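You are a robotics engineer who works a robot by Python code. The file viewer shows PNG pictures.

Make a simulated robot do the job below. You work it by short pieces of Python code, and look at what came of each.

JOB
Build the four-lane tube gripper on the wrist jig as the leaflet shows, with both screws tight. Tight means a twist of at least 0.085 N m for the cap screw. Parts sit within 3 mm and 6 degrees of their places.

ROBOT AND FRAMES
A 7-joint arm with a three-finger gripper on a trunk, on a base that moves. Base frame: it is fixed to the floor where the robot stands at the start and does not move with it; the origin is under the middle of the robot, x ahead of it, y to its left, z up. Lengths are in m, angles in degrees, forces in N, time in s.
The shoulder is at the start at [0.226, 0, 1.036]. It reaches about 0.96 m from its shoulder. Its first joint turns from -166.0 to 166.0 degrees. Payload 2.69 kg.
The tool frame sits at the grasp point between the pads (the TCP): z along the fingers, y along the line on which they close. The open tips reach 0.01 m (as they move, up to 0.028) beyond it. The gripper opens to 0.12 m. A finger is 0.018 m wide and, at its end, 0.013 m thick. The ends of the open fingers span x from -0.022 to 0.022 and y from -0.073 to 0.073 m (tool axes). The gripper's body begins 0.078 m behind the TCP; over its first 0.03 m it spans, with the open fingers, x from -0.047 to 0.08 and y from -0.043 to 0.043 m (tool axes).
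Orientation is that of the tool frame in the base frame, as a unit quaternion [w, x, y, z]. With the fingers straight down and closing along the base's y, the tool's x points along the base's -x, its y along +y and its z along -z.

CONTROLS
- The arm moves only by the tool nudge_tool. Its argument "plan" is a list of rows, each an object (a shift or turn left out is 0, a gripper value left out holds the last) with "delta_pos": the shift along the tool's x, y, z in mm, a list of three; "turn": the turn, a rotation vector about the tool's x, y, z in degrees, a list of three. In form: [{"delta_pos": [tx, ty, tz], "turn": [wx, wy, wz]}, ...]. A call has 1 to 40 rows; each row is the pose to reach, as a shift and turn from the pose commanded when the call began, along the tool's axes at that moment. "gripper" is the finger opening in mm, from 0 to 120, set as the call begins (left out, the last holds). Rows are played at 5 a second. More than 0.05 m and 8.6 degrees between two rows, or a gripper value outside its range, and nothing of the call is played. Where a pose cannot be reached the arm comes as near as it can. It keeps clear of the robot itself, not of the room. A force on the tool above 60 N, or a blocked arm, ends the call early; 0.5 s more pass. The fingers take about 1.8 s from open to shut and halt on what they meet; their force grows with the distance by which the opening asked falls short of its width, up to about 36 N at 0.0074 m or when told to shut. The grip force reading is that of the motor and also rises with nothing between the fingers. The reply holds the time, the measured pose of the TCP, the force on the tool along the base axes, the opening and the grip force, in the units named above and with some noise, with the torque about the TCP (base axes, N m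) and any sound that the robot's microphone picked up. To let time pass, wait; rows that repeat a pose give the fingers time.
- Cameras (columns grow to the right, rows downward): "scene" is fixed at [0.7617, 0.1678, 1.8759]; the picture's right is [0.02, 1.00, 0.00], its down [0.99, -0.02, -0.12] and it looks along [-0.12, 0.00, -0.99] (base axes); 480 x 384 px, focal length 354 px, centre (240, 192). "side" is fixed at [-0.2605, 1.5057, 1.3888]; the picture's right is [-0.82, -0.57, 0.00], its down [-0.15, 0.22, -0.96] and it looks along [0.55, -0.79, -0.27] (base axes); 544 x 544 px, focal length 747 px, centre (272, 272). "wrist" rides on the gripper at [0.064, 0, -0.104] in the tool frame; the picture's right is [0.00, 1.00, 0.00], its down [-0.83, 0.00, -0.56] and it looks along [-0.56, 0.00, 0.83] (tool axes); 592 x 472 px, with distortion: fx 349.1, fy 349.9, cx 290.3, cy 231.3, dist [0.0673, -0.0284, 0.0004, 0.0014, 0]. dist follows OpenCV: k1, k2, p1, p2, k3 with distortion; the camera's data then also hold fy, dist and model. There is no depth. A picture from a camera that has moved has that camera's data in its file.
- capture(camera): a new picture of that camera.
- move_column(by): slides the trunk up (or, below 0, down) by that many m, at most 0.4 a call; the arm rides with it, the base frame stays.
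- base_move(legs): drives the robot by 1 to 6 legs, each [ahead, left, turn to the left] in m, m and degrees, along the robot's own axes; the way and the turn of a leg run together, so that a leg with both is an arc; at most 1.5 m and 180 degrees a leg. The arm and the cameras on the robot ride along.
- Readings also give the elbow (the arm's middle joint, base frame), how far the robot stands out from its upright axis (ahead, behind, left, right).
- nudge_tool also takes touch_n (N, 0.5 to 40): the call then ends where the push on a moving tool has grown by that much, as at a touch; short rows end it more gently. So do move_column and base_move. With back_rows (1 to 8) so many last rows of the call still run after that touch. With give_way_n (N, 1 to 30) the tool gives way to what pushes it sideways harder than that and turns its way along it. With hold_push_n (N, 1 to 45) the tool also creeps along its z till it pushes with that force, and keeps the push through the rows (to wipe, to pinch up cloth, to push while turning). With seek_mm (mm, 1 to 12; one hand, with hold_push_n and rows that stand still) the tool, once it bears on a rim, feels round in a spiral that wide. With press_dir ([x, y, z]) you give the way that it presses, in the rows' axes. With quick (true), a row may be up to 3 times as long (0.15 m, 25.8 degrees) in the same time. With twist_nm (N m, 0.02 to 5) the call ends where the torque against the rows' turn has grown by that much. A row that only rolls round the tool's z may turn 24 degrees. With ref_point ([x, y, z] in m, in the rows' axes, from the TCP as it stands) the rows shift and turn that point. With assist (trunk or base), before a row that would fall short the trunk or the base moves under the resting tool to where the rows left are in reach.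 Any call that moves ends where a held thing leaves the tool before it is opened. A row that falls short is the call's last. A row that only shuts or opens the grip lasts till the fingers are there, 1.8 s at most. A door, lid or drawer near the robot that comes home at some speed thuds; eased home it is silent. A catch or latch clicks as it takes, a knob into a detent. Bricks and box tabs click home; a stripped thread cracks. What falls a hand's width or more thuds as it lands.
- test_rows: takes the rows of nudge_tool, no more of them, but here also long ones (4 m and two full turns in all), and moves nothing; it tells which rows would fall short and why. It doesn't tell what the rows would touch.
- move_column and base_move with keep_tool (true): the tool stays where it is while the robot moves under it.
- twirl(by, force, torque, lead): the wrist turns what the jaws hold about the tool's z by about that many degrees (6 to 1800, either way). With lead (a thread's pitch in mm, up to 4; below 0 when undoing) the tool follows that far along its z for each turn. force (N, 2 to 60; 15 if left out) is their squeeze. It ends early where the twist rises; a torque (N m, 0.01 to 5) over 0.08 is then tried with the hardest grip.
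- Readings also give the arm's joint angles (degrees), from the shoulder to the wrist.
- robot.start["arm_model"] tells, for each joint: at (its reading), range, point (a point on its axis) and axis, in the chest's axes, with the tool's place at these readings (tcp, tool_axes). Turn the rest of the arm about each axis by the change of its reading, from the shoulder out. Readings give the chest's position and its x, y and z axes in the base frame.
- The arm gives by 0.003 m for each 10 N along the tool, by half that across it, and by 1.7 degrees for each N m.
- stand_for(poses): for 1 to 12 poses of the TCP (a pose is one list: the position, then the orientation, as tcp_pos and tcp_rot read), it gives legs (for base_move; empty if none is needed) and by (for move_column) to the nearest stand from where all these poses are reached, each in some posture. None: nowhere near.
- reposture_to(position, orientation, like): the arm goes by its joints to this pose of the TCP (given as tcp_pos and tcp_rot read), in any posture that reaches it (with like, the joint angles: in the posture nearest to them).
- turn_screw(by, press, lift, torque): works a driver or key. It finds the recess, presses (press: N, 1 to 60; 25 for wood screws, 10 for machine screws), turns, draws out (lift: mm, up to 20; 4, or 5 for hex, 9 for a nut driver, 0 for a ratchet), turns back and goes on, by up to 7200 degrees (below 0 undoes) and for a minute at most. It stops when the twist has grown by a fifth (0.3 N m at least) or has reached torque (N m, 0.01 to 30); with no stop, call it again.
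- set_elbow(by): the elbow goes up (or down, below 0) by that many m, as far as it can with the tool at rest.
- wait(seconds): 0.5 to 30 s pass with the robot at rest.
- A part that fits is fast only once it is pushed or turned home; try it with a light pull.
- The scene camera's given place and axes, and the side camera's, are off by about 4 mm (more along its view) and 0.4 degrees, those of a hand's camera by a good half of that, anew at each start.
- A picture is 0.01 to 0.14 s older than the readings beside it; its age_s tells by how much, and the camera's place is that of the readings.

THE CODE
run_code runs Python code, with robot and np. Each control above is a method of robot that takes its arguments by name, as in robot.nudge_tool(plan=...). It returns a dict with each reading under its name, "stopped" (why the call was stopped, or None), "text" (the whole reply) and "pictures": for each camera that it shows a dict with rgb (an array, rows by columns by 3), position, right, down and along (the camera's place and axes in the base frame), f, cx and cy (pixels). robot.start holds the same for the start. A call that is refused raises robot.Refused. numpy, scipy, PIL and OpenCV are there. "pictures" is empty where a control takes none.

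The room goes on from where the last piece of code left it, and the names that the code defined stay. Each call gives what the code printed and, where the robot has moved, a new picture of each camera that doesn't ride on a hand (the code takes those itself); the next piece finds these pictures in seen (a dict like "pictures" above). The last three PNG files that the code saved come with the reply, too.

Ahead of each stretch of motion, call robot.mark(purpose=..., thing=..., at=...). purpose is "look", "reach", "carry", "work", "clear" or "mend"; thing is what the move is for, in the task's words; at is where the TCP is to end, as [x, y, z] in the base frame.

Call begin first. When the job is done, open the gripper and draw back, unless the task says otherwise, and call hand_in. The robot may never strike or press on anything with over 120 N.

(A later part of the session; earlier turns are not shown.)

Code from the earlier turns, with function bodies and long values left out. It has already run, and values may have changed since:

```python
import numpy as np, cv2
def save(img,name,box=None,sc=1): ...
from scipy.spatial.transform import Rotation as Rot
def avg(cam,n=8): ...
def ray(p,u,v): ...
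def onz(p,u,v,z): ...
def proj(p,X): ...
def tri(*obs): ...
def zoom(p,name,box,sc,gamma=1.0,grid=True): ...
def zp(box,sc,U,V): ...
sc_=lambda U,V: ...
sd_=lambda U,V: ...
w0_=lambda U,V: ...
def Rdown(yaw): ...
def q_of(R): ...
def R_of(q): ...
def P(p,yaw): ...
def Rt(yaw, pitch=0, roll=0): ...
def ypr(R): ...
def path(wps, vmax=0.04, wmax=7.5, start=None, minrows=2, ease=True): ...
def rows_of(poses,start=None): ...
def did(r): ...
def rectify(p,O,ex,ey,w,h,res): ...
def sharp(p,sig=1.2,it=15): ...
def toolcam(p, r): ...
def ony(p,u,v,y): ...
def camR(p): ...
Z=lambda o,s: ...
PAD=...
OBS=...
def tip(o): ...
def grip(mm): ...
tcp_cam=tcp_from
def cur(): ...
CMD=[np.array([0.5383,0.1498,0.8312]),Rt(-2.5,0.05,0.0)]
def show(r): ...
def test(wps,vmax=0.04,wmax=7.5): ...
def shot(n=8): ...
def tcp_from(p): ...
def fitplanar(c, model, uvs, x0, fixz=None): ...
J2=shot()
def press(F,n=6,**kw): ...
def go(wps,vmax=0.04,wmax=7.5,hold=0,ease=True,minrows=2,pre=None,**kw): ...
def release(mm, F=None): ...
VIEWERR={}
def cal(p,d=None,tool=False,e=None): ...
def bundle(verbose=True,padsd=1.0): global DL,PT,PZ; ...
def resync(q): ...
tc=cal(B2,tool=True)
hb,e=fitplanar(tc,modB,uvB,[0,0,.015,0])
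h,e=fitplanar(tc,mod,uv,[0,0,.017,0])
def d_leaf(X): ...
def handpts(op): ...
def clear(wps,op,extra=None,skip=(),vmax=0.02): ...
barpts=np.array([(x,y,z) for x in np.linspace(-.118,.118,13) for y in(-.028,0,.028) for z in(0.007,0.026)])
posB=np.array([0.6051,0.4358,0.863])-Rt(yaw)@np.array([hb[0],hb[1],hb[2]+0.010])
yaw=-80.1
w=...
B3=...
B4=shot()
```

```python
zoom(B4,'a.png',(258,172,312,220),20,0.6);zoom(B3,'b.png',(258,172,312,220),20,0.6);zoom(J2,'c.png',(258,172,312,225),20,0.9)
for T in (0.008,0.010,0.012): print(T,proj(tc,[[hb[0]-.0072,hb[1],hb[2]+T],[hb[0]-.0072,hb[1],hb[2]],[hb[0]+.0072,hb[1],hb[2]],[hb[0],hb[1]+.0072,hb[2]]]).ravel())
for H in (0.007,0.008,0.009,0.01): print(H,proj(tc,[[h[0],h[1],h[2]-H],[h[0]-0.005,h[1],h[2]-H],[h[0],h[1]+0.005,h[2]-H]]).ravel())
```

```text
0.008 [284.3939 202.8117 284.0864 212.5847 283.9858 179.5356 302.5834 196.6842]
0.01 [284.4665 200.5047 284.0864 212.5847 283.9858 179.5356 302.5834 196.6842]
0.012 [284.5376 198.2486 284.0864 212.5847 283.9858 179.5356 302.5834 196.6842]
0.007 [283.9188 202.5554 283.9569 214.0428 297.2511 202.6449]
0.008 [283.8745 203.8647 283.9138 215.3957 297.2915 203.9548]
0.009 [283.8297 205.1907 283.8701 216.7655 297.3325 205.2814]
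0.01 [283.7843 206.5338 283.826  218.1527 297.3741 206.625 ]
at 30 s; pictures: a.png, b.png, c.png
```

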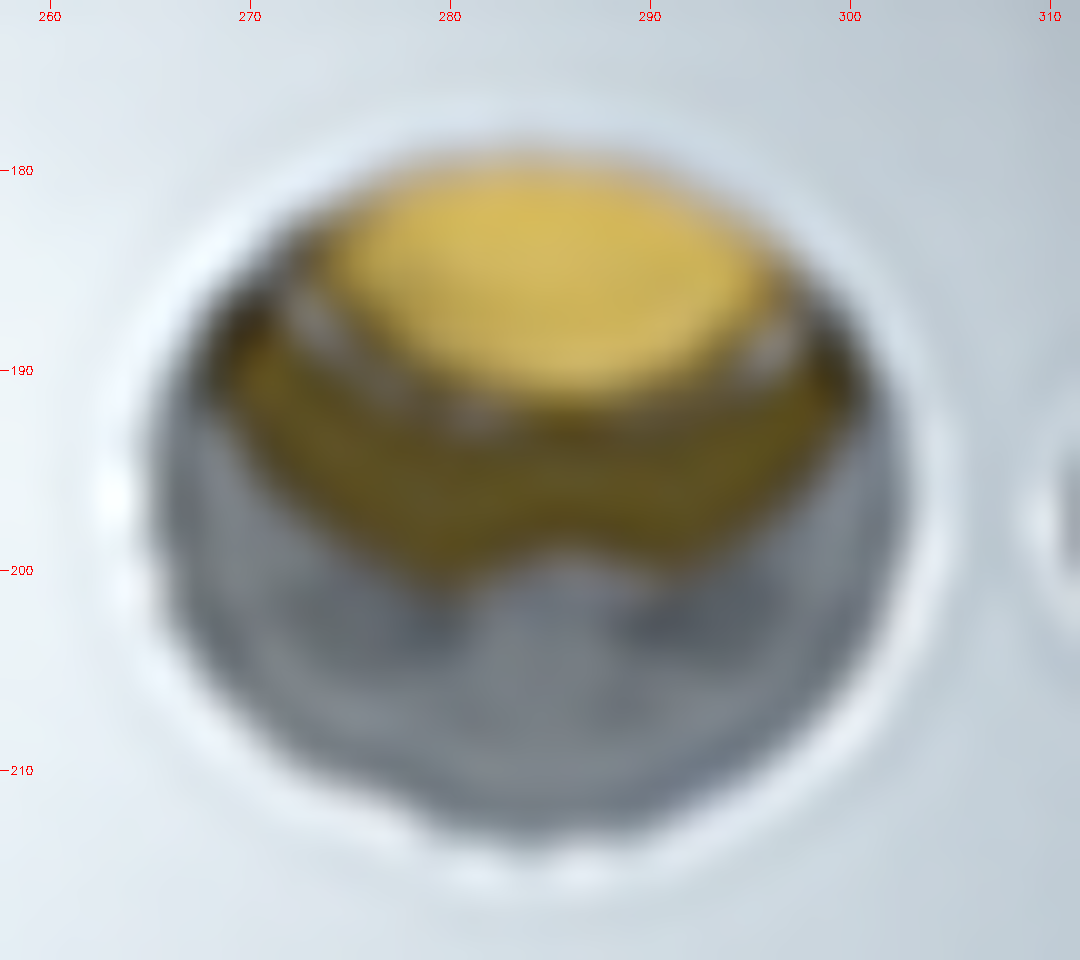

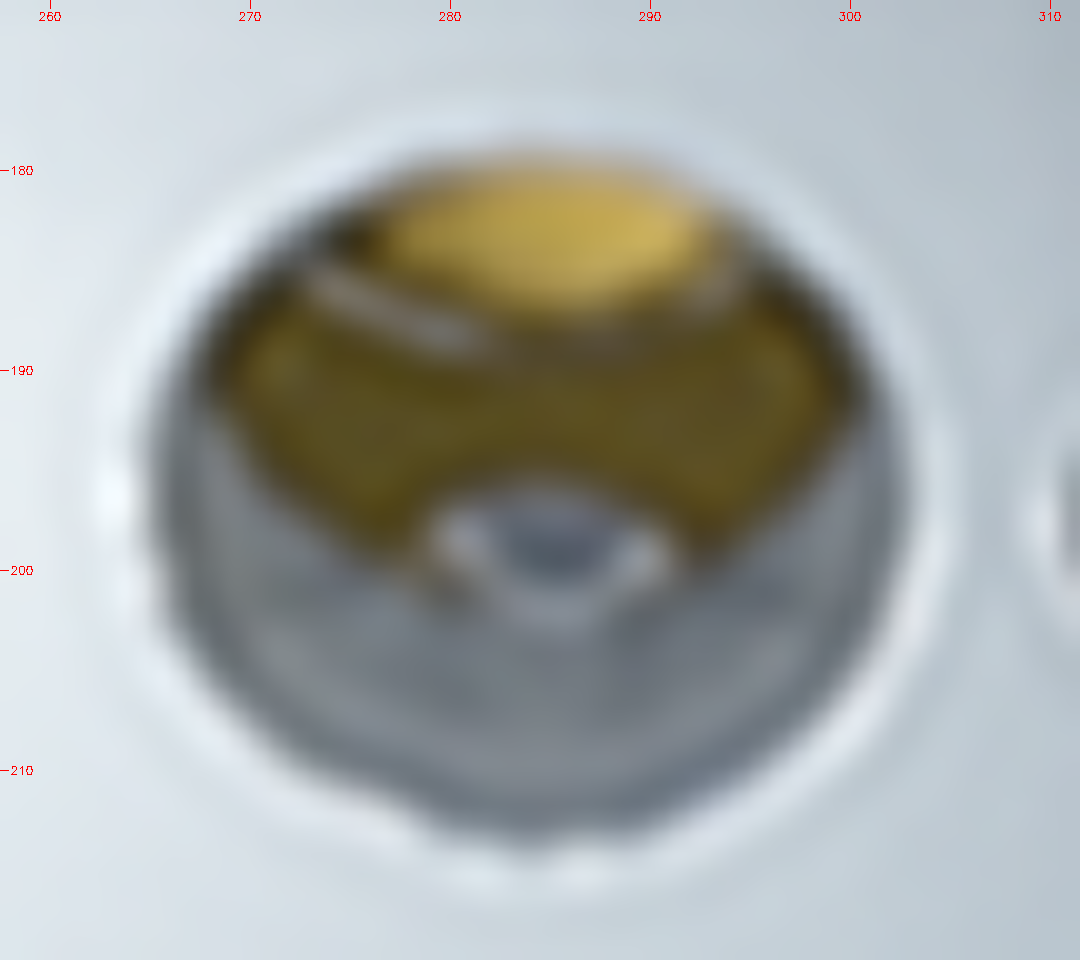

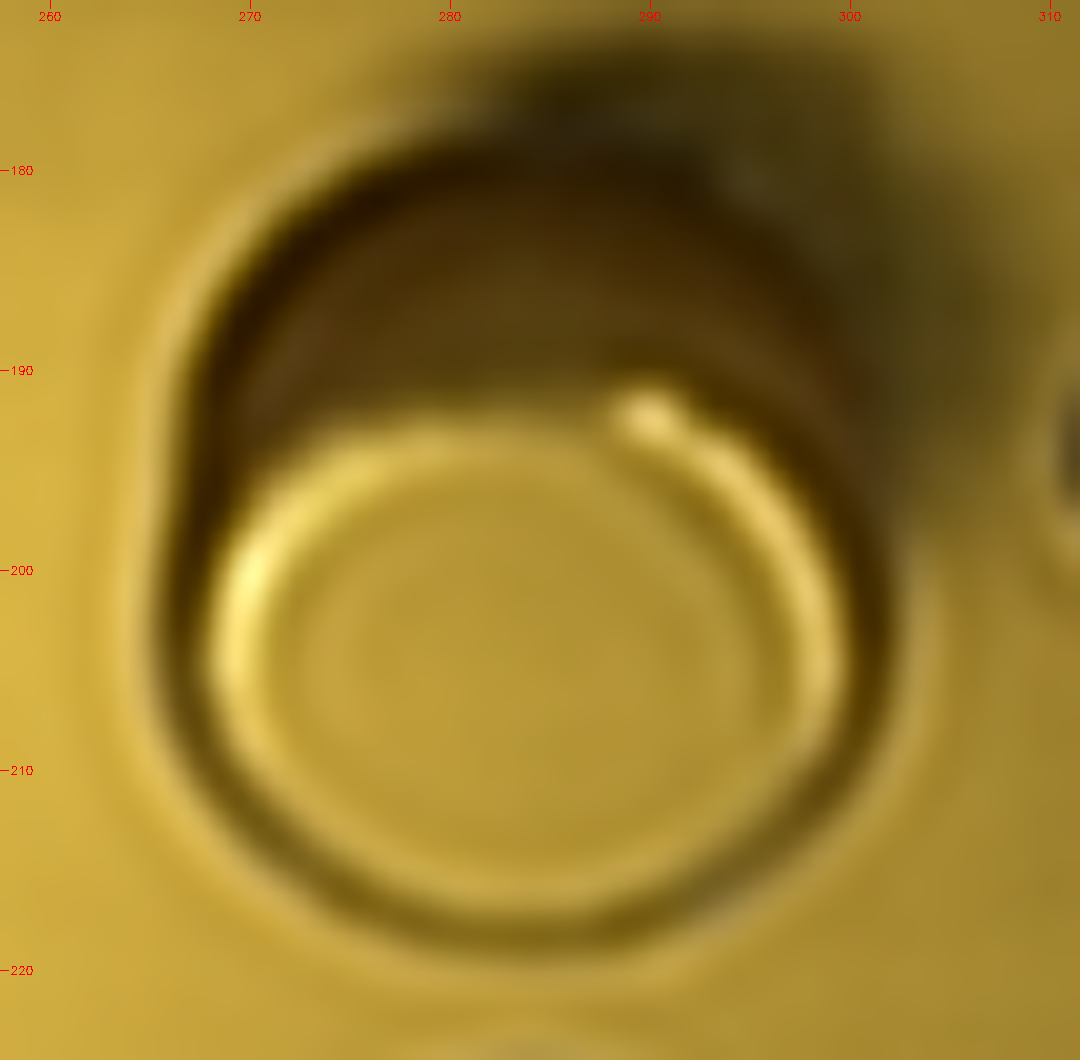

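```python
print(proj(tc,[[hb[0]-.0056,hb[1],0.0263],[hb[0]-.0148,hb[1],0.0351]]), proj(tc,[[hb[0]-.0056+.0022,hb[1],0.0263],[hb[0]-.0148+.0022,hb[1],0.0351]]))
CMD[0]=CMD[0]+[0.0004,-0.0019,0]
p=CMD[0]+CMD[1]@np.array([0.0022,0.0003,0]);print(p)
r=go([(np.r_[p[:2],0.883],yaw)],vmax=0.003,ease=False,touch_n=10,pre=[(p,Rt(yaw))]*2)
B5=shot()
zoom(B5,'a.png',(200,150,370,250),7,0.8)
zoom(avg('side',6),'b.png',(160,290,290,385),9,0.7)
```

```text
[[284.4897 196.1827]
 [284.8202 204.9731]] [[284.4794 191.5102]
 [284.8132 200.7372]]
[0.6056 0.4356 0.8992]
t 31.8 p [0.605  0.4376 0.8904] ypr [-80.02   0.16  -0.01] | p-cmd [-0.6  2.   7.4] [ 0.08  0.16 -0.01] F [-0.5, -0.9, 5.5] T [-0.14, -0.02, 0.02] open 0.0559 gf 35.5 
   J [-7.1, 103.0, -92.0, 82.9, -76.8, 89.8, -10.0] elb [0.5692, 0.0799, 1.1186] stopped: None
    ["joints allow a turn about the tool's z of: [190.0, -160.0]"]
cam-derived minus reading [-0.5 -1.1 -0.4] [-0.1  -0.18 -0.06]
at 32 s; pictures: scene, side, a.png, b.png
```

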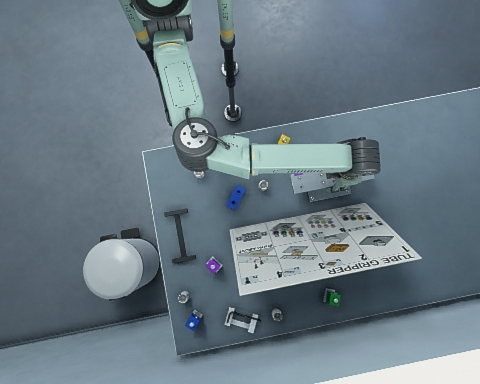

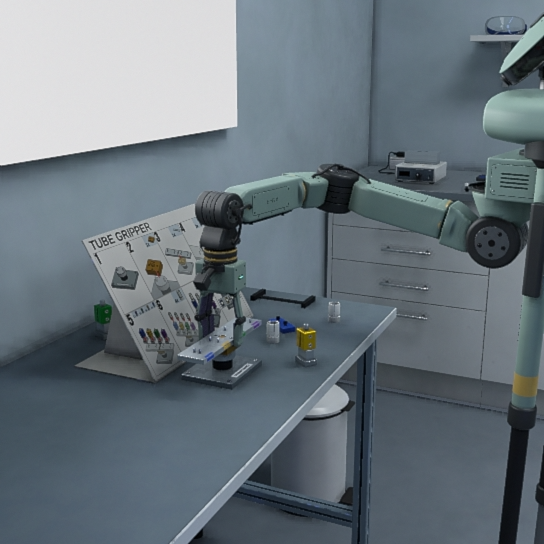

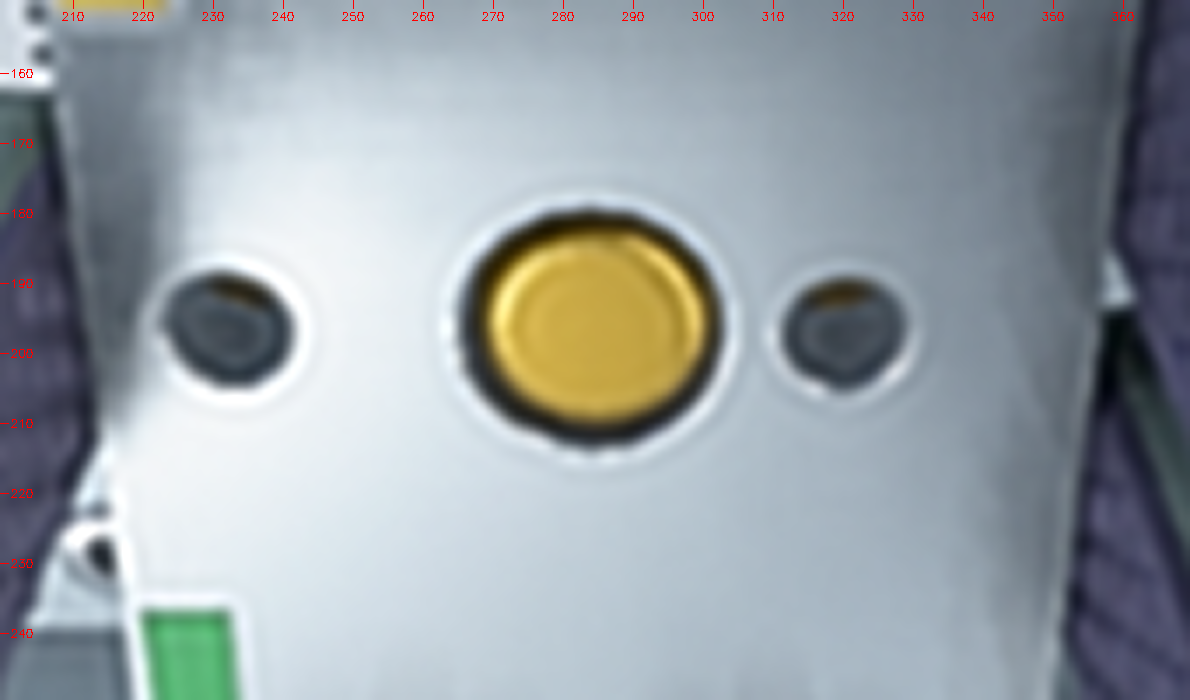

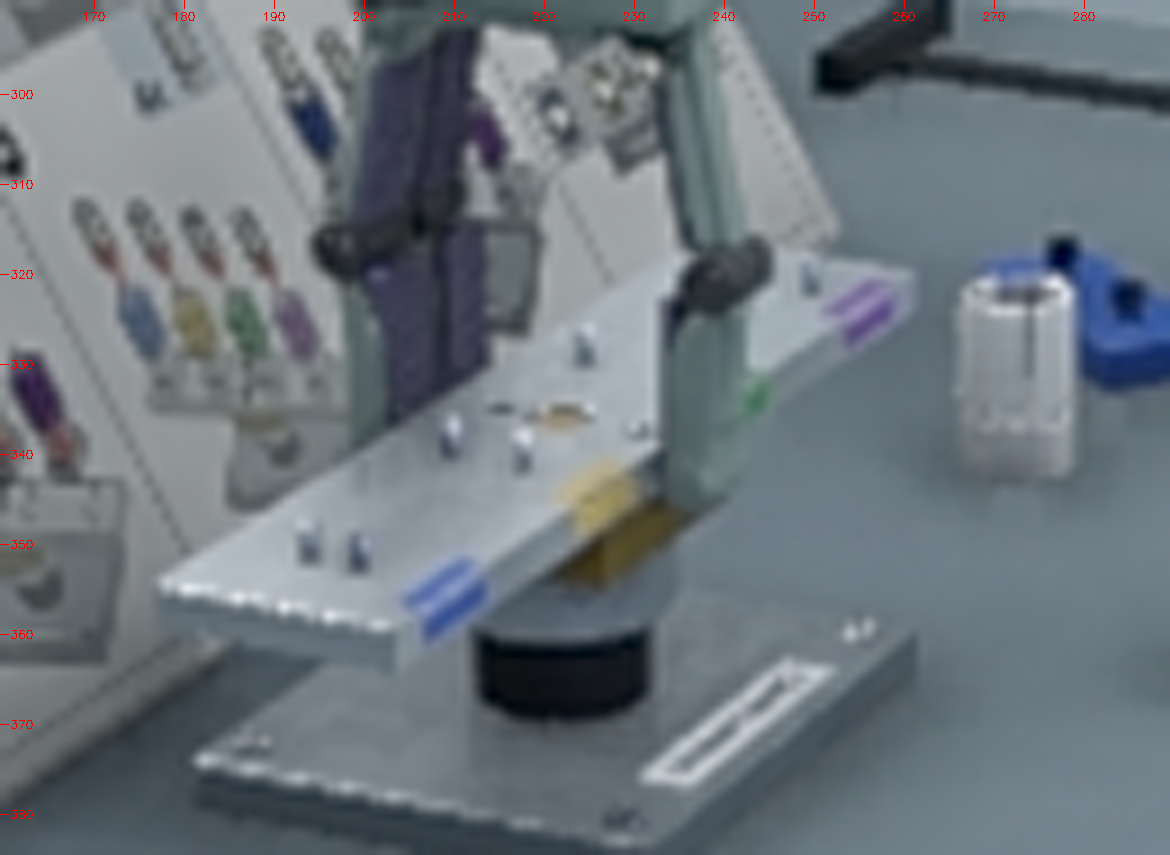

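```python
def fuse(g=0.5):
    # in free air: blend reading and camera place into the commanded pose
    p,R=cur();pc,Rc=tcp_cam(robot.capture(camera='wrist')['pictures']['wrist'])
    m=(p+pc)/2;Rm=Rot.from_matrix([R,Rc]).mean()
    d=m-CMD[0];gv=np.where(np.abs(d)>0.002,0.9,g)
    CMD[0]=CMD[0]+gv*d
    CMD[1]=Rot.concatenate([Rot.from_matrix(CMD[1]),Rm]).mean([1-g*0.5,g*0.5]).as_matrix()
    print('fused by',(gv*d*1000).round(1),'->',CMD[0],ypr(CMD[1]).round(2))
def release(mm,dz):
    q=(CMD[0]+[0,0,dz],CMD[1])
    r=robot.nudge_tool(plan=rows_of([q]*3,tuple(CMD)),gripper=mm);CMD[:]=q
    return did(r)
robot.mark(purpose='clear',thing='lane bar',at=[0.614,0.385,0.93])
r=release(68,0.006)
robot.mark(purpose='reach',thing='cap screw',at=[0.638,0.168,0.842])
r=go([((0.607,0.428,0.915),-80),((0.614,0.385,0.932),-80)],vmax=0.03)
fuse()
H1=shot()
zoom(H1,'a.png',(180,0,400,300),4.5,0.8)
```

```text
t 32.5 p [0.6052 0.436  0.8915] ypr [-80.02   0.16  -0.01] | p-cmd [-0.4  0.4  2.5] [ 0.08  0.16 -0.01] F [0.2, 0.7, -0.2] T [-0.03, -0.01, 0.03] open 0.0675 gf 0.0 
   J [-7.0, 103.2, -91.8, 83.1, -76.7, 89.9, -9.9] elb [0.5722, 0.0771, 1.1177] stopped: None
    ['mean force: [-0.15, -0.45, -0.21]', "joints allow a turn about the tool's z of: [190.0, -160.0]"]
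t 33.9 p [0.613  0.3863 0.933 ] ypr [-80.02  -0.     0.  ] | p-cmd [-1.   1.3  1. ] [-0.02  0.    0.  ] F [-0.1, -0.1, -0.3] T [0.02, -0.01, 0.01] open 0.0675 gf 0.0 
   J [1.1, 106.6, -87.6, 89.1, -73.4, 92.5, -11.1] elb [0.5694, 0.0288, 1.1442] stopped: None
    ["joints allow a turn about the tool's z of: [190.0, -160.0]"]
fused by [-0.9  0.9  0.8] -> [0.6131 0.3859 0.9328] [-80.01  -0.01   0.01]
cam-derived minus reading [-1.6  1.1  1.1] [-0.04 -0.06  0.05]
at 34 s; pictures: scene, side, a.png
```

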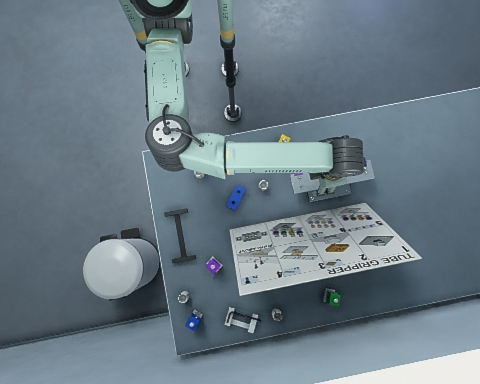

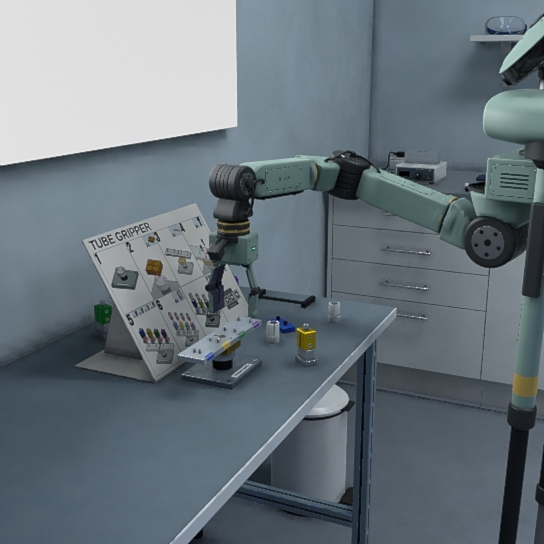

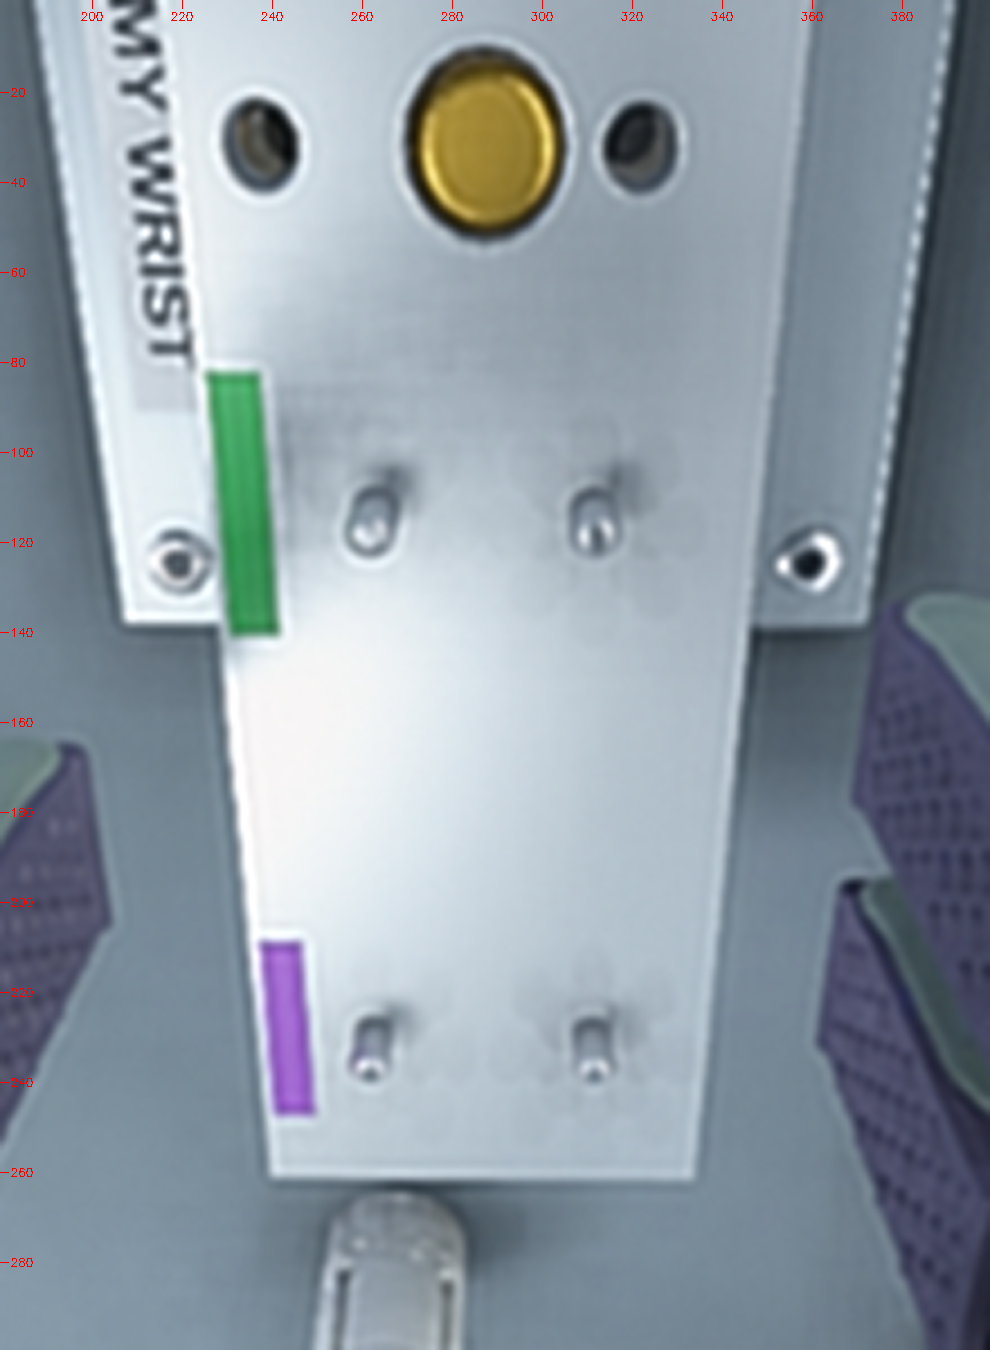

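```python
zH1=Z((180,0),4.5)
uvH=[zH1(486,144),zH1(261,145),zH1(641,146),zH1(269,1178),zH1(696,1181)]
modBw=[(0,0,0),(0,.02,0),(0,-.014,0),(-.118,.028,0),(-.118,-.028,0)]
BAR,e=fitplanar(cal(H1),modBw,uvH,[.605,.436,.875,100]);print(BAR,e)
def barpt(a,b,z=0): # a: along the bar toward blue, b: toward the front (label)
    return BAR[:3]+Rot.from_euler('z',BAR[3],degrees=True).apply([a,b,z])
Rb=Rot.from_euler('z',BAR[3],degrees=True).as_matrix()
for H in (0.007,0.008,0.009):
    print(H,[ (Rb.T@(onz(cal(H1),*zH1(*u),BAR[2]+H)-BAR[:3]))[:2] for u in [(369,532),(598,533),(370,1068),(594,1070)]])
w=[((0.624,0.28,0.925),-80),((0.636,0.185,0.895),-80),((0.6382,0.1682,0.868),-80)]
clear(w,0.03)
r=go(w,gripper=22)
fuse()
S1=shot()
zoom(S1,'a.png',(180,80,400,300),5.5,0.7)
```

```text
[ 0.6043  0.4376  0.8746 99.988 ] 0.2758327794054725
0.007 [array([-0.0317,  0.0112]), array([-0.0317, -0.0112]), array([-0.0953,  0.0136]), array([-0.0954, -0.0135])]
0.008 [array([-0.0314,  0.0111]), array([-0.0314, -0.0111]), array([-0.0946,  0.0135]), array([-0.0947, -0.0134])]
0.009 [array([-0.0312,  0.011 ]), array([-0.0311, -0.0111]), array([-0.0939,  0.0134]), array([-0.094 , -0.0133])]
{'leaf': 0.088, 'zmin': 0.84, 'yellow': 0.074, 'c2': 0.031}
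t 36.2 p [0.6358 0.1692 0.87  ] ypr [-80.02  -0.     0.  ] | p-cmd [-2.4  1.   2. ] [-0.02  0.    0.  ] F [0.2, -0.4, -0.2] T [-0.02, 0.04, 0.01] open 0.0215 gf 0.1 
   J [35.7, 101.5, -87.2, 114.3, -78.4, 87.8, -21.2] elb [0.534, -0.1784, 1.1091] stopped: None
    ["joints allow a turn about the tool's z of: [200.0, -150.0]"]
fused by [-1.9  0.2  2.1] -> [0.6363 0.1684 0.8701] [-80.01  -0.    -0.  ]
cam-derived minus reading [ 0.6 -1.   0.6] [-0.06 -0.02 -0.04]
at 36 s; pictures: scene, side, a.png
```

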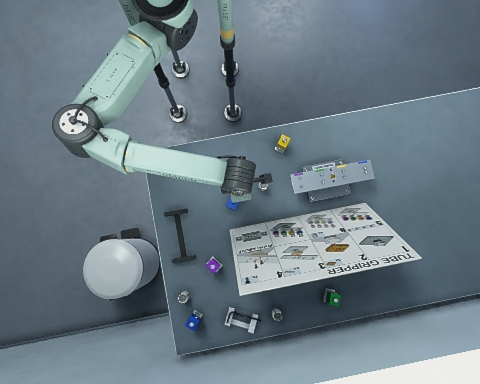

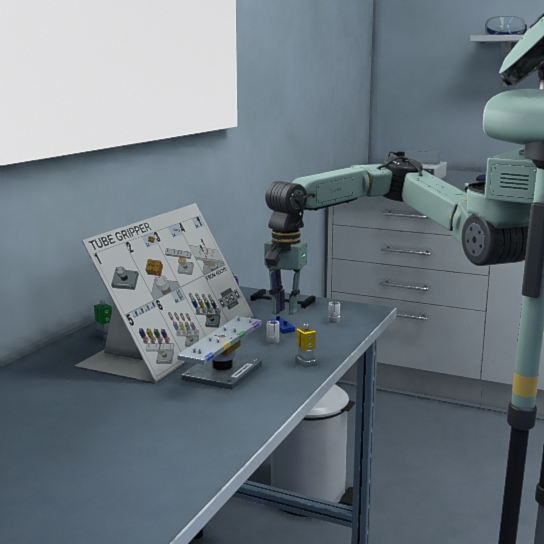

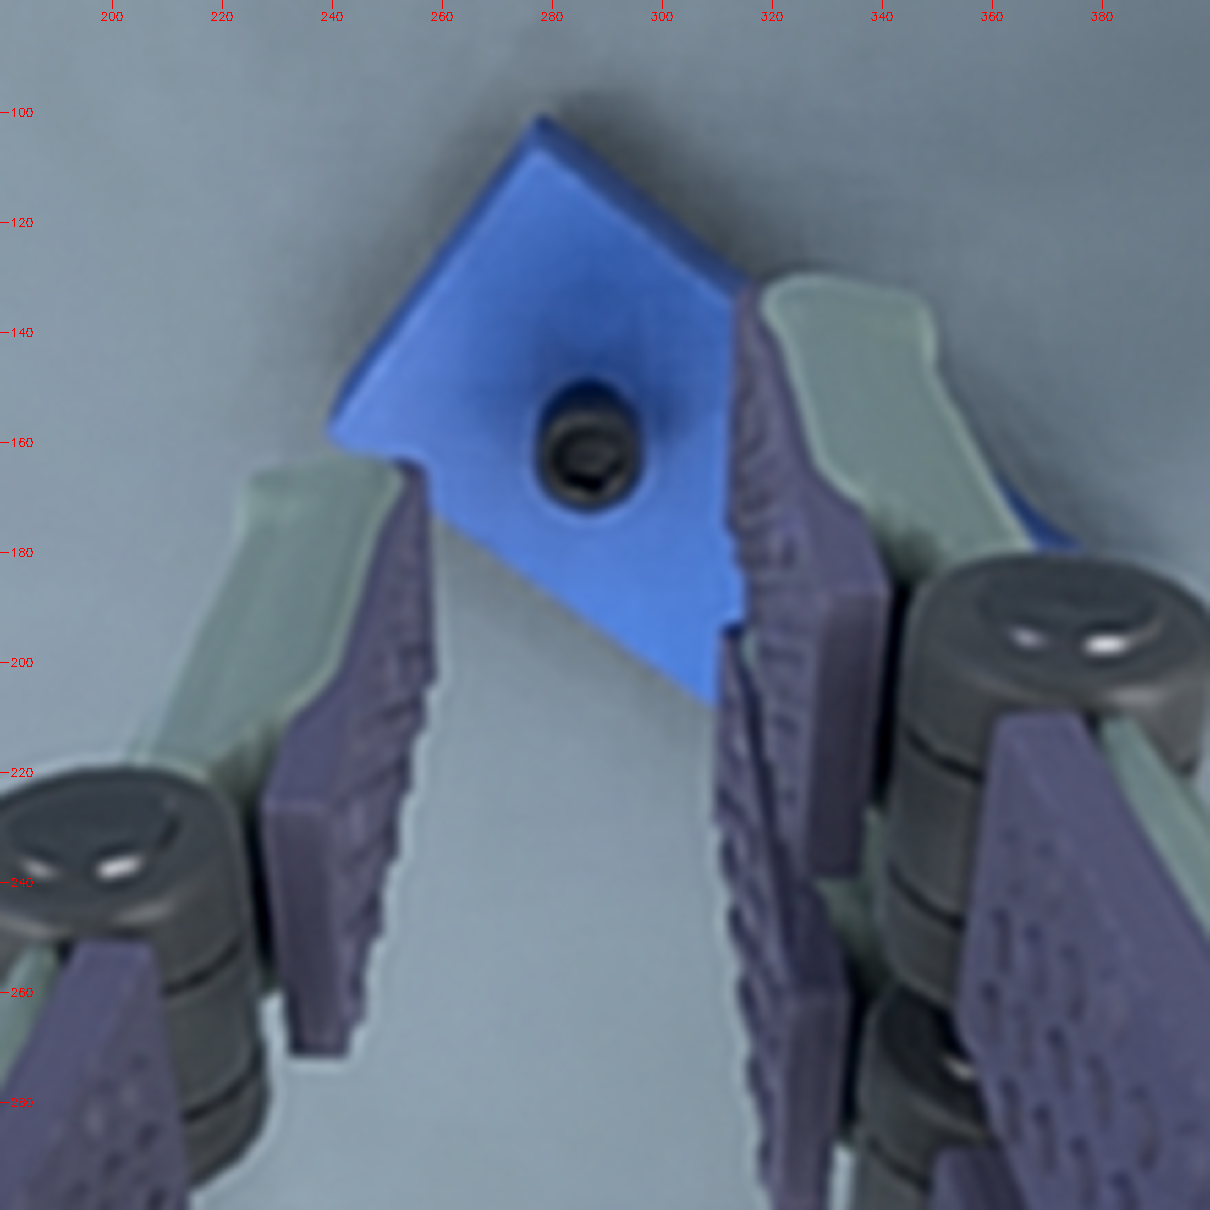

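```python
zS=Z((180,80),5.5)
OBS['hold2'].append((S1,zS(540,150)));OBS['hold1'].append((S1,zS(326,434)));OBS['scr1'].append((S1,zS(588,461)))
PAD+=[(.0215,-1,0,1,'t22',zS(427,464)),(.0215,-1,0,-1,'t22',zS(437,685)),(.0215,1,1,1,'t22',zS(733,283)),(.0215,1,1,-1,'t22',zS(725,531)),(.0215,1,-1,1,'t22',zS(720,626))]
s_=bundle(('scr','hold'))
def viewpose(q):
    cal(q);t,R=q['pose'];e=VIEWERR.get(id(q),np.zeros(6));return t+e[:3],Rot.from_rotvec(e[3:]).as_matrix()@R
t,R=viewpose(S1);print(t,ypr(R),'head in tool',R.T@(PT['scr1']-t))
tc=cal(S1,tool=True);zt=(R.T@(PT['scr1']-t))[2]
print([onz(tc,*zS(*u),zt) for u in [(535,461),(641,461),(588,514)]])
zoom(S1,'a.png',(268,140,305,180),25,0.5)
```

```text
DL mm [-0.3027  2.0411 -0.978 ] deg [ 0.064   0.1304 -0.314 ] sd [0.415  0.2486 0.8056] [0.0895 0.1314 0.0823] w,c,yo [0.0088 0.0129 0.0002 0.0019] {'b76': -0.022, 't120': 0.0096, 't22': 0.0269, 't76': 0.0236} rms 0.4527768164888401
view err [[-0.17  0.23 -0.37  0.    0.03  0.07]
 [-0.07  0.16 -0.18 -0.02  0.05  0.05]
 [-0.25 -0.13  0.26  0.01 -0.02 -0.05]
 [-0.06 -0.26  0.14  0.01  0.03  0.03]
 [ 0.64 -0.01  0.14  0.   -0.03 -0.01]]
hold1 [0.6144 0.1628 0.8112] [0.2, 0.2, 0.4, 0.0, 0.1]
hold2 [0.6294 0.1904 0.8108] [0.1, 0.5, 0.5, 0.2]
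scr1 [0.6375 0.1683 0.8209] [0.2, 0.1, 0.0, 0.3]
scr2 [0.6693 0.1515 0.8206] [0.1, 0.1]
hold3 [0.6771 0.1292 0.8108] [0.0, 0.0]
hold4 [0.6924 0.1569 0.8113] [0.1, 0.1]
[0.6368 0.1686 0.8703] [-80.0406  -0.0068   0.0162] head in tool [-0.0004  0.0006  0.0494]
[array([-0.0001, -0.004 ,  0.0494]), array([-0.0001,  0.005 ,  0.0494]), array([-0.005 ,  0.0005,  0.0494])]
at 36 s; pictures: a.png
```

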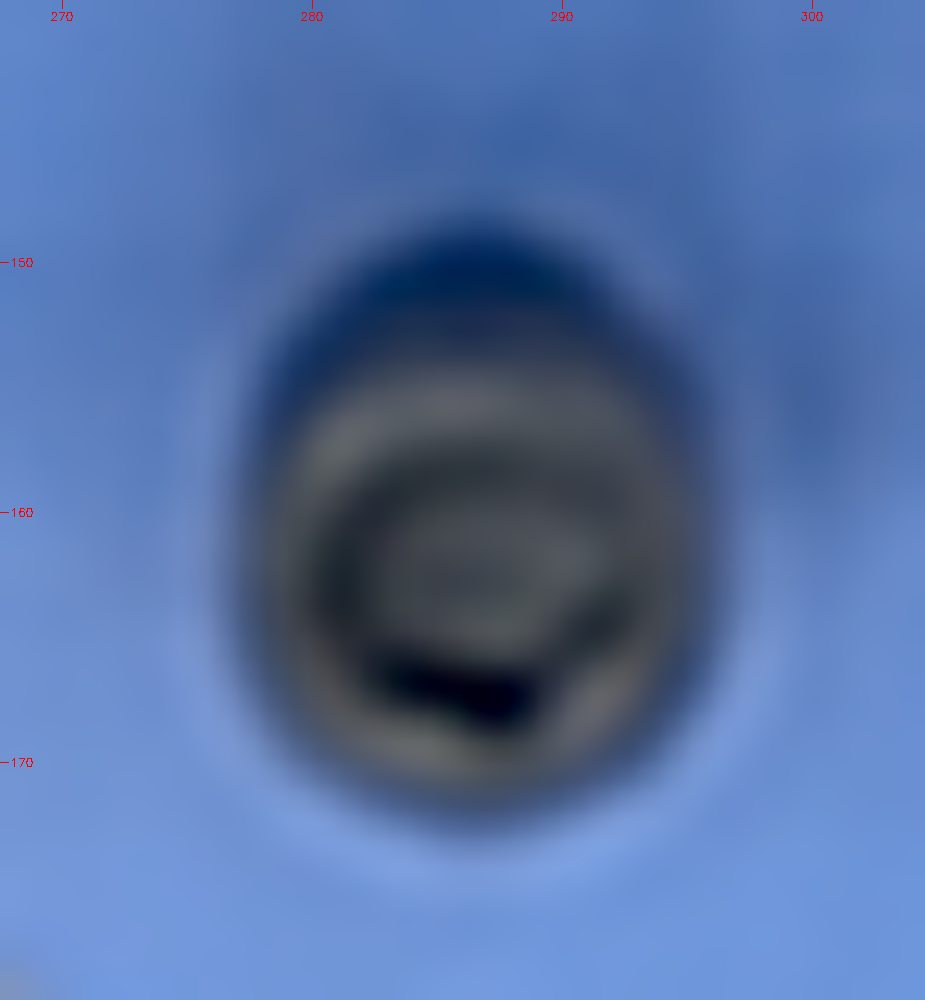

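```python
CMD[0]=t
r=go([((0.6375,0.1683,0.8435),-80)],vmax=0.012,gripper=17)
S2=shot()
zoom(S2,'a.png',(230,120,350,240),9,0.6)
print(proj(tc,[[0,0,0.0226],[-0.0045,0,0.0226],[0,0.0045,0.0226]]))
```

```text
t 37.4 p [0.6387 0.1686 0.8432] ypr [-80.02  -0.     0.  ] | p-cmd [ 1.2  0.3 -0.3] [-0.02  0.    0.  ] F [0.4, -0.8, 0.0] T [-0.01, 0.01, -0.03] open 0.0168 gf 0.0 
   J [35.5, 99.6, -90.2, 114.8, -81.4, 85.8, -20.8] elb [0.5378, -0.1777, 1.0977] stopped: None
    ["joints allow a turn about the tool's z of: [200.0, -150.0]"]
cam-derived minus reading [-1.7 -1.3 -0.3] [-0.   -0.03 -0.03]
[[284.4304 189.2183]
 [284.4498 199.0571]
 [295.5321 189.2952]]
at 37 s; pictures: scene, side, a.png
```

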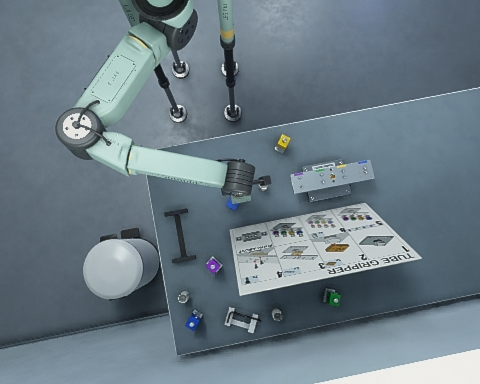

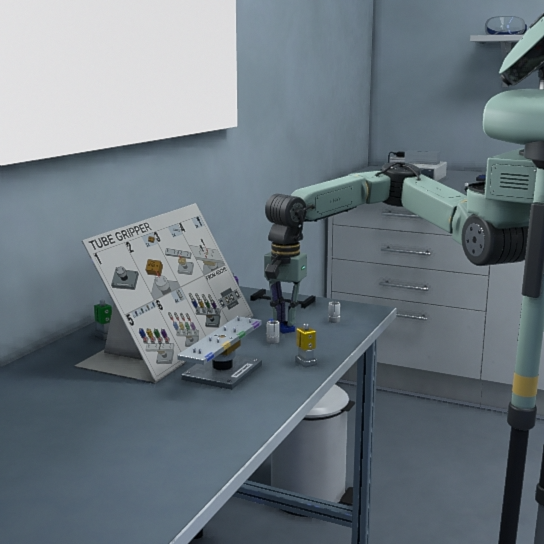

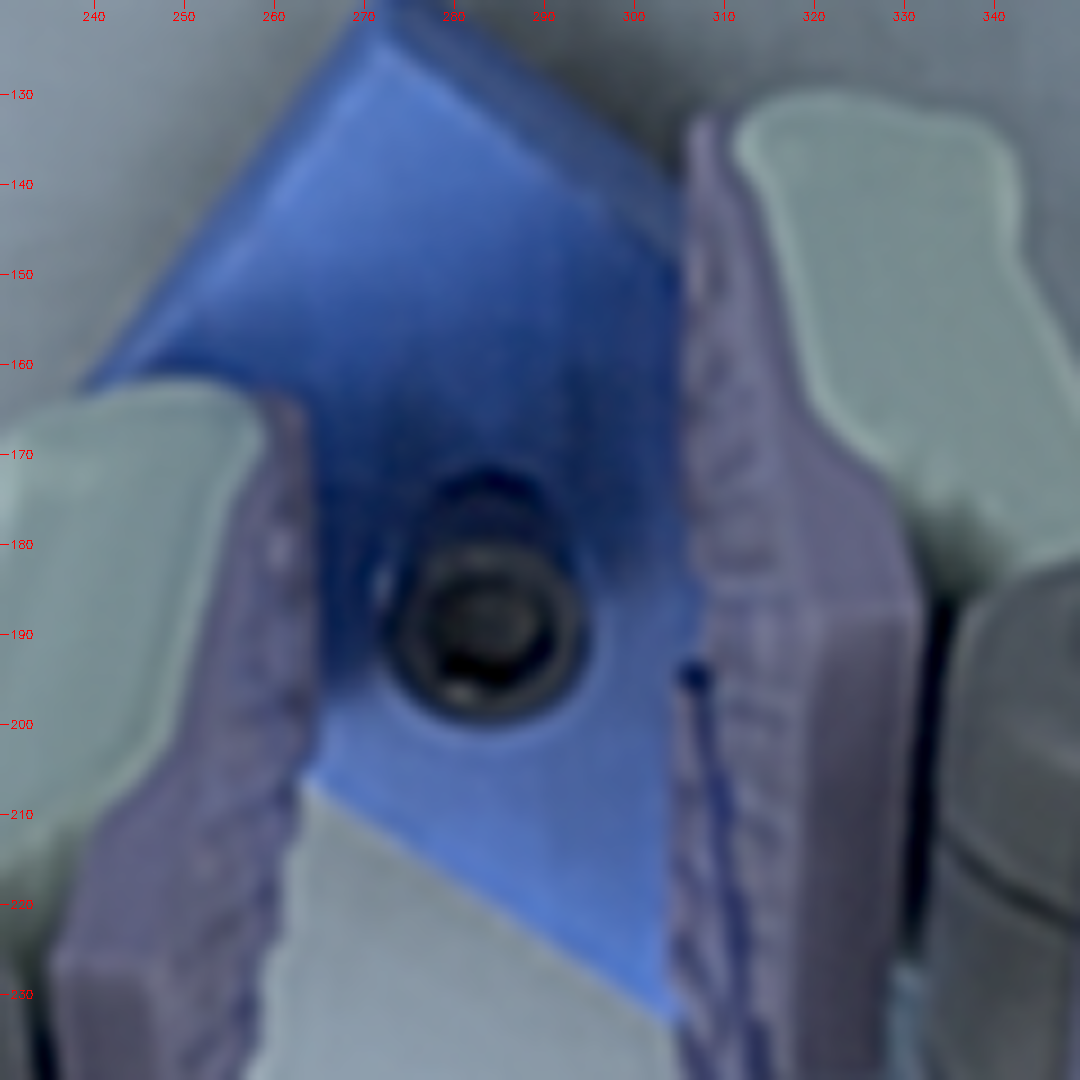

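```python
r=grip(5)
S3=shot()
zoom(S3,'a.png',(230,120,350,240),9,0.6)
```

```text
t 38.2 p [0.6386 0.1685 0.8432] ypr [-80.02  -0.     0.  ] | p-cmd [ 1.1  0.2 -0.3] [-0.02  0.    0.  ] F [-0.1, -0.1, -0.4] T [-0.01, -0.01, -0.01] open 0.0071 gf 19.1 
   J [35.5, 99.6, -90.2, 114.8, -81.4, 85.8, -20.8] elb [0.5378, -0.1777, 1.0977] stopped: None
    ['mean force: [-0.12, 0.03, 0.08]', "joints allow a turn about the tool's z of: [200.0, -150.0]"]
cam-derived minus reading [-1.7 -1.3 -0.2] [-0.   -0.04 -0.03]
at 38 s; pictures: scene, side, a.png
```

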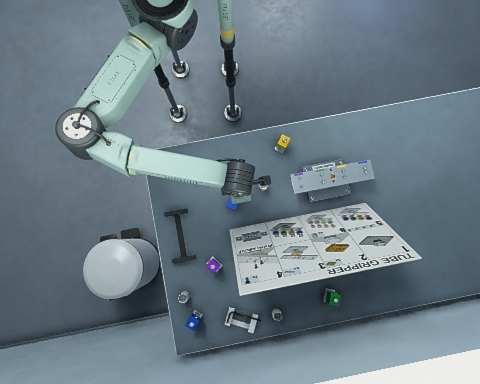

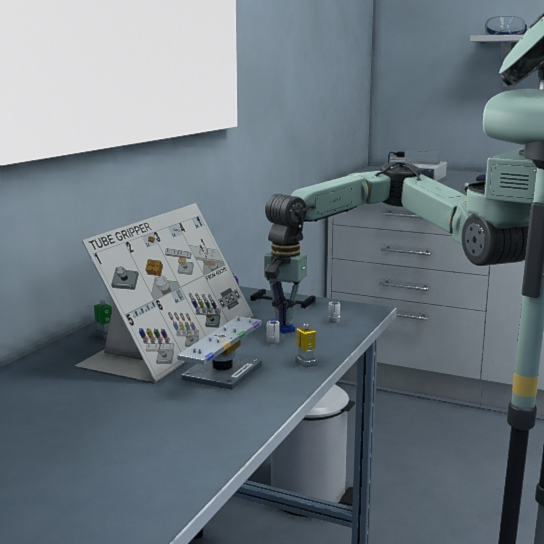

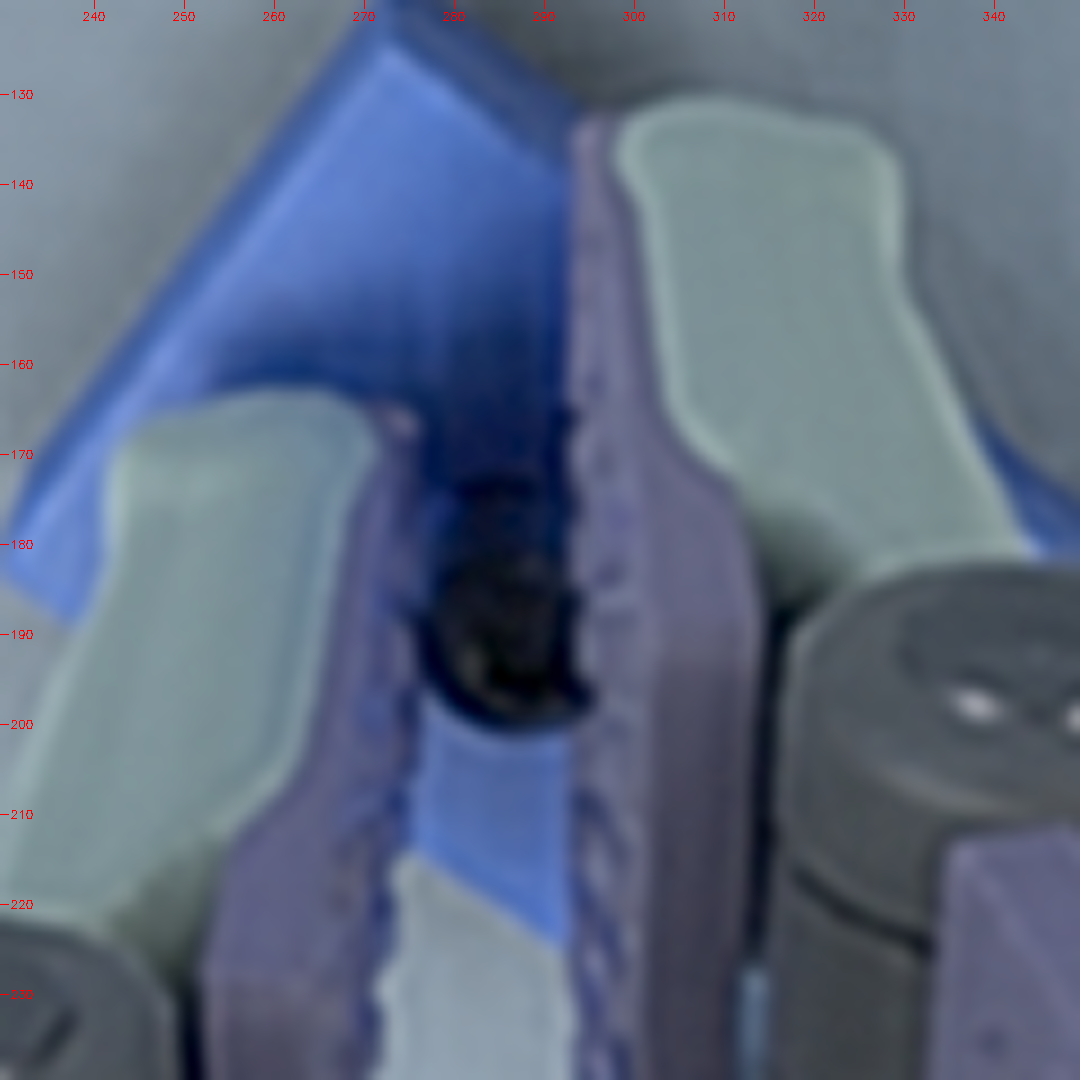

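```python
hole=barpt(0,-0.014);print(hole)
pS=hole-Rt(-80)@np.array([0,0.0011,0]);
w=[((0.6378,0.1684,0.868),-80),((0.636,0.195,0.915),-80),((0.622,0.39,0.945),-80),(np.r_[pS[:2]+[0.0002,-0.003],0.936],-80),(np.r_[pS[:2],0.926],-80)]
clear(w,0.008,np.array([[0,0,0.043]]))
robot.mark(purpose='carry',thing='cap screw',at=[float(pS[0]),float(pS[1]),0.908])
r=go(w,vmax=0.035,pre=[(np.array([0.6377,0.1683,0.8465]),Rt(-80)),(np.array([0.6378,0.1684,0.855]),Rt(-80))])
fuse()
S4=shot()
zoom(S4,'a.png',(210,80,370,260),6.5,0.6)
zoom(avg('side',8),'b.png',(195,300,245,350),20,0.7)
```

```text
[0.6181 0.44   0.8746]
{'leaf': 0.094, 'zmin': 0.808, 'c2': 0.036}
t 41.4 p [0.6178 0.441  0.9241] ypr [-80.02   0.07  -0.09] | p-cmd [ 0.7  1.2 -1.9] [-0.02  0.07 -0.09] F [-1.0, 0.2, 0.3] T [-0.06, 0.0, -0.03] open 0.0066 gf 26.5 
   J [-8.2, 105.8, -91.0, 78.4, -74.3, 92.3, -13.1] elb [0.5662, 0.0815, 1.1359] stopped: None
    ["joints allow a turn about the tool's z of: [190.0, -160.0]"]
fused by [ 0.3  0.3 -0.8] -> [0.6173 0.4401 0.9252] [-80.     0.01  -0.01]
cam-derived minus reading [-0.4 -1.2  0.6] [ 0.06 -0.08  0.08]
at 41 s; pictures: scene, side, a.png, b.png
```

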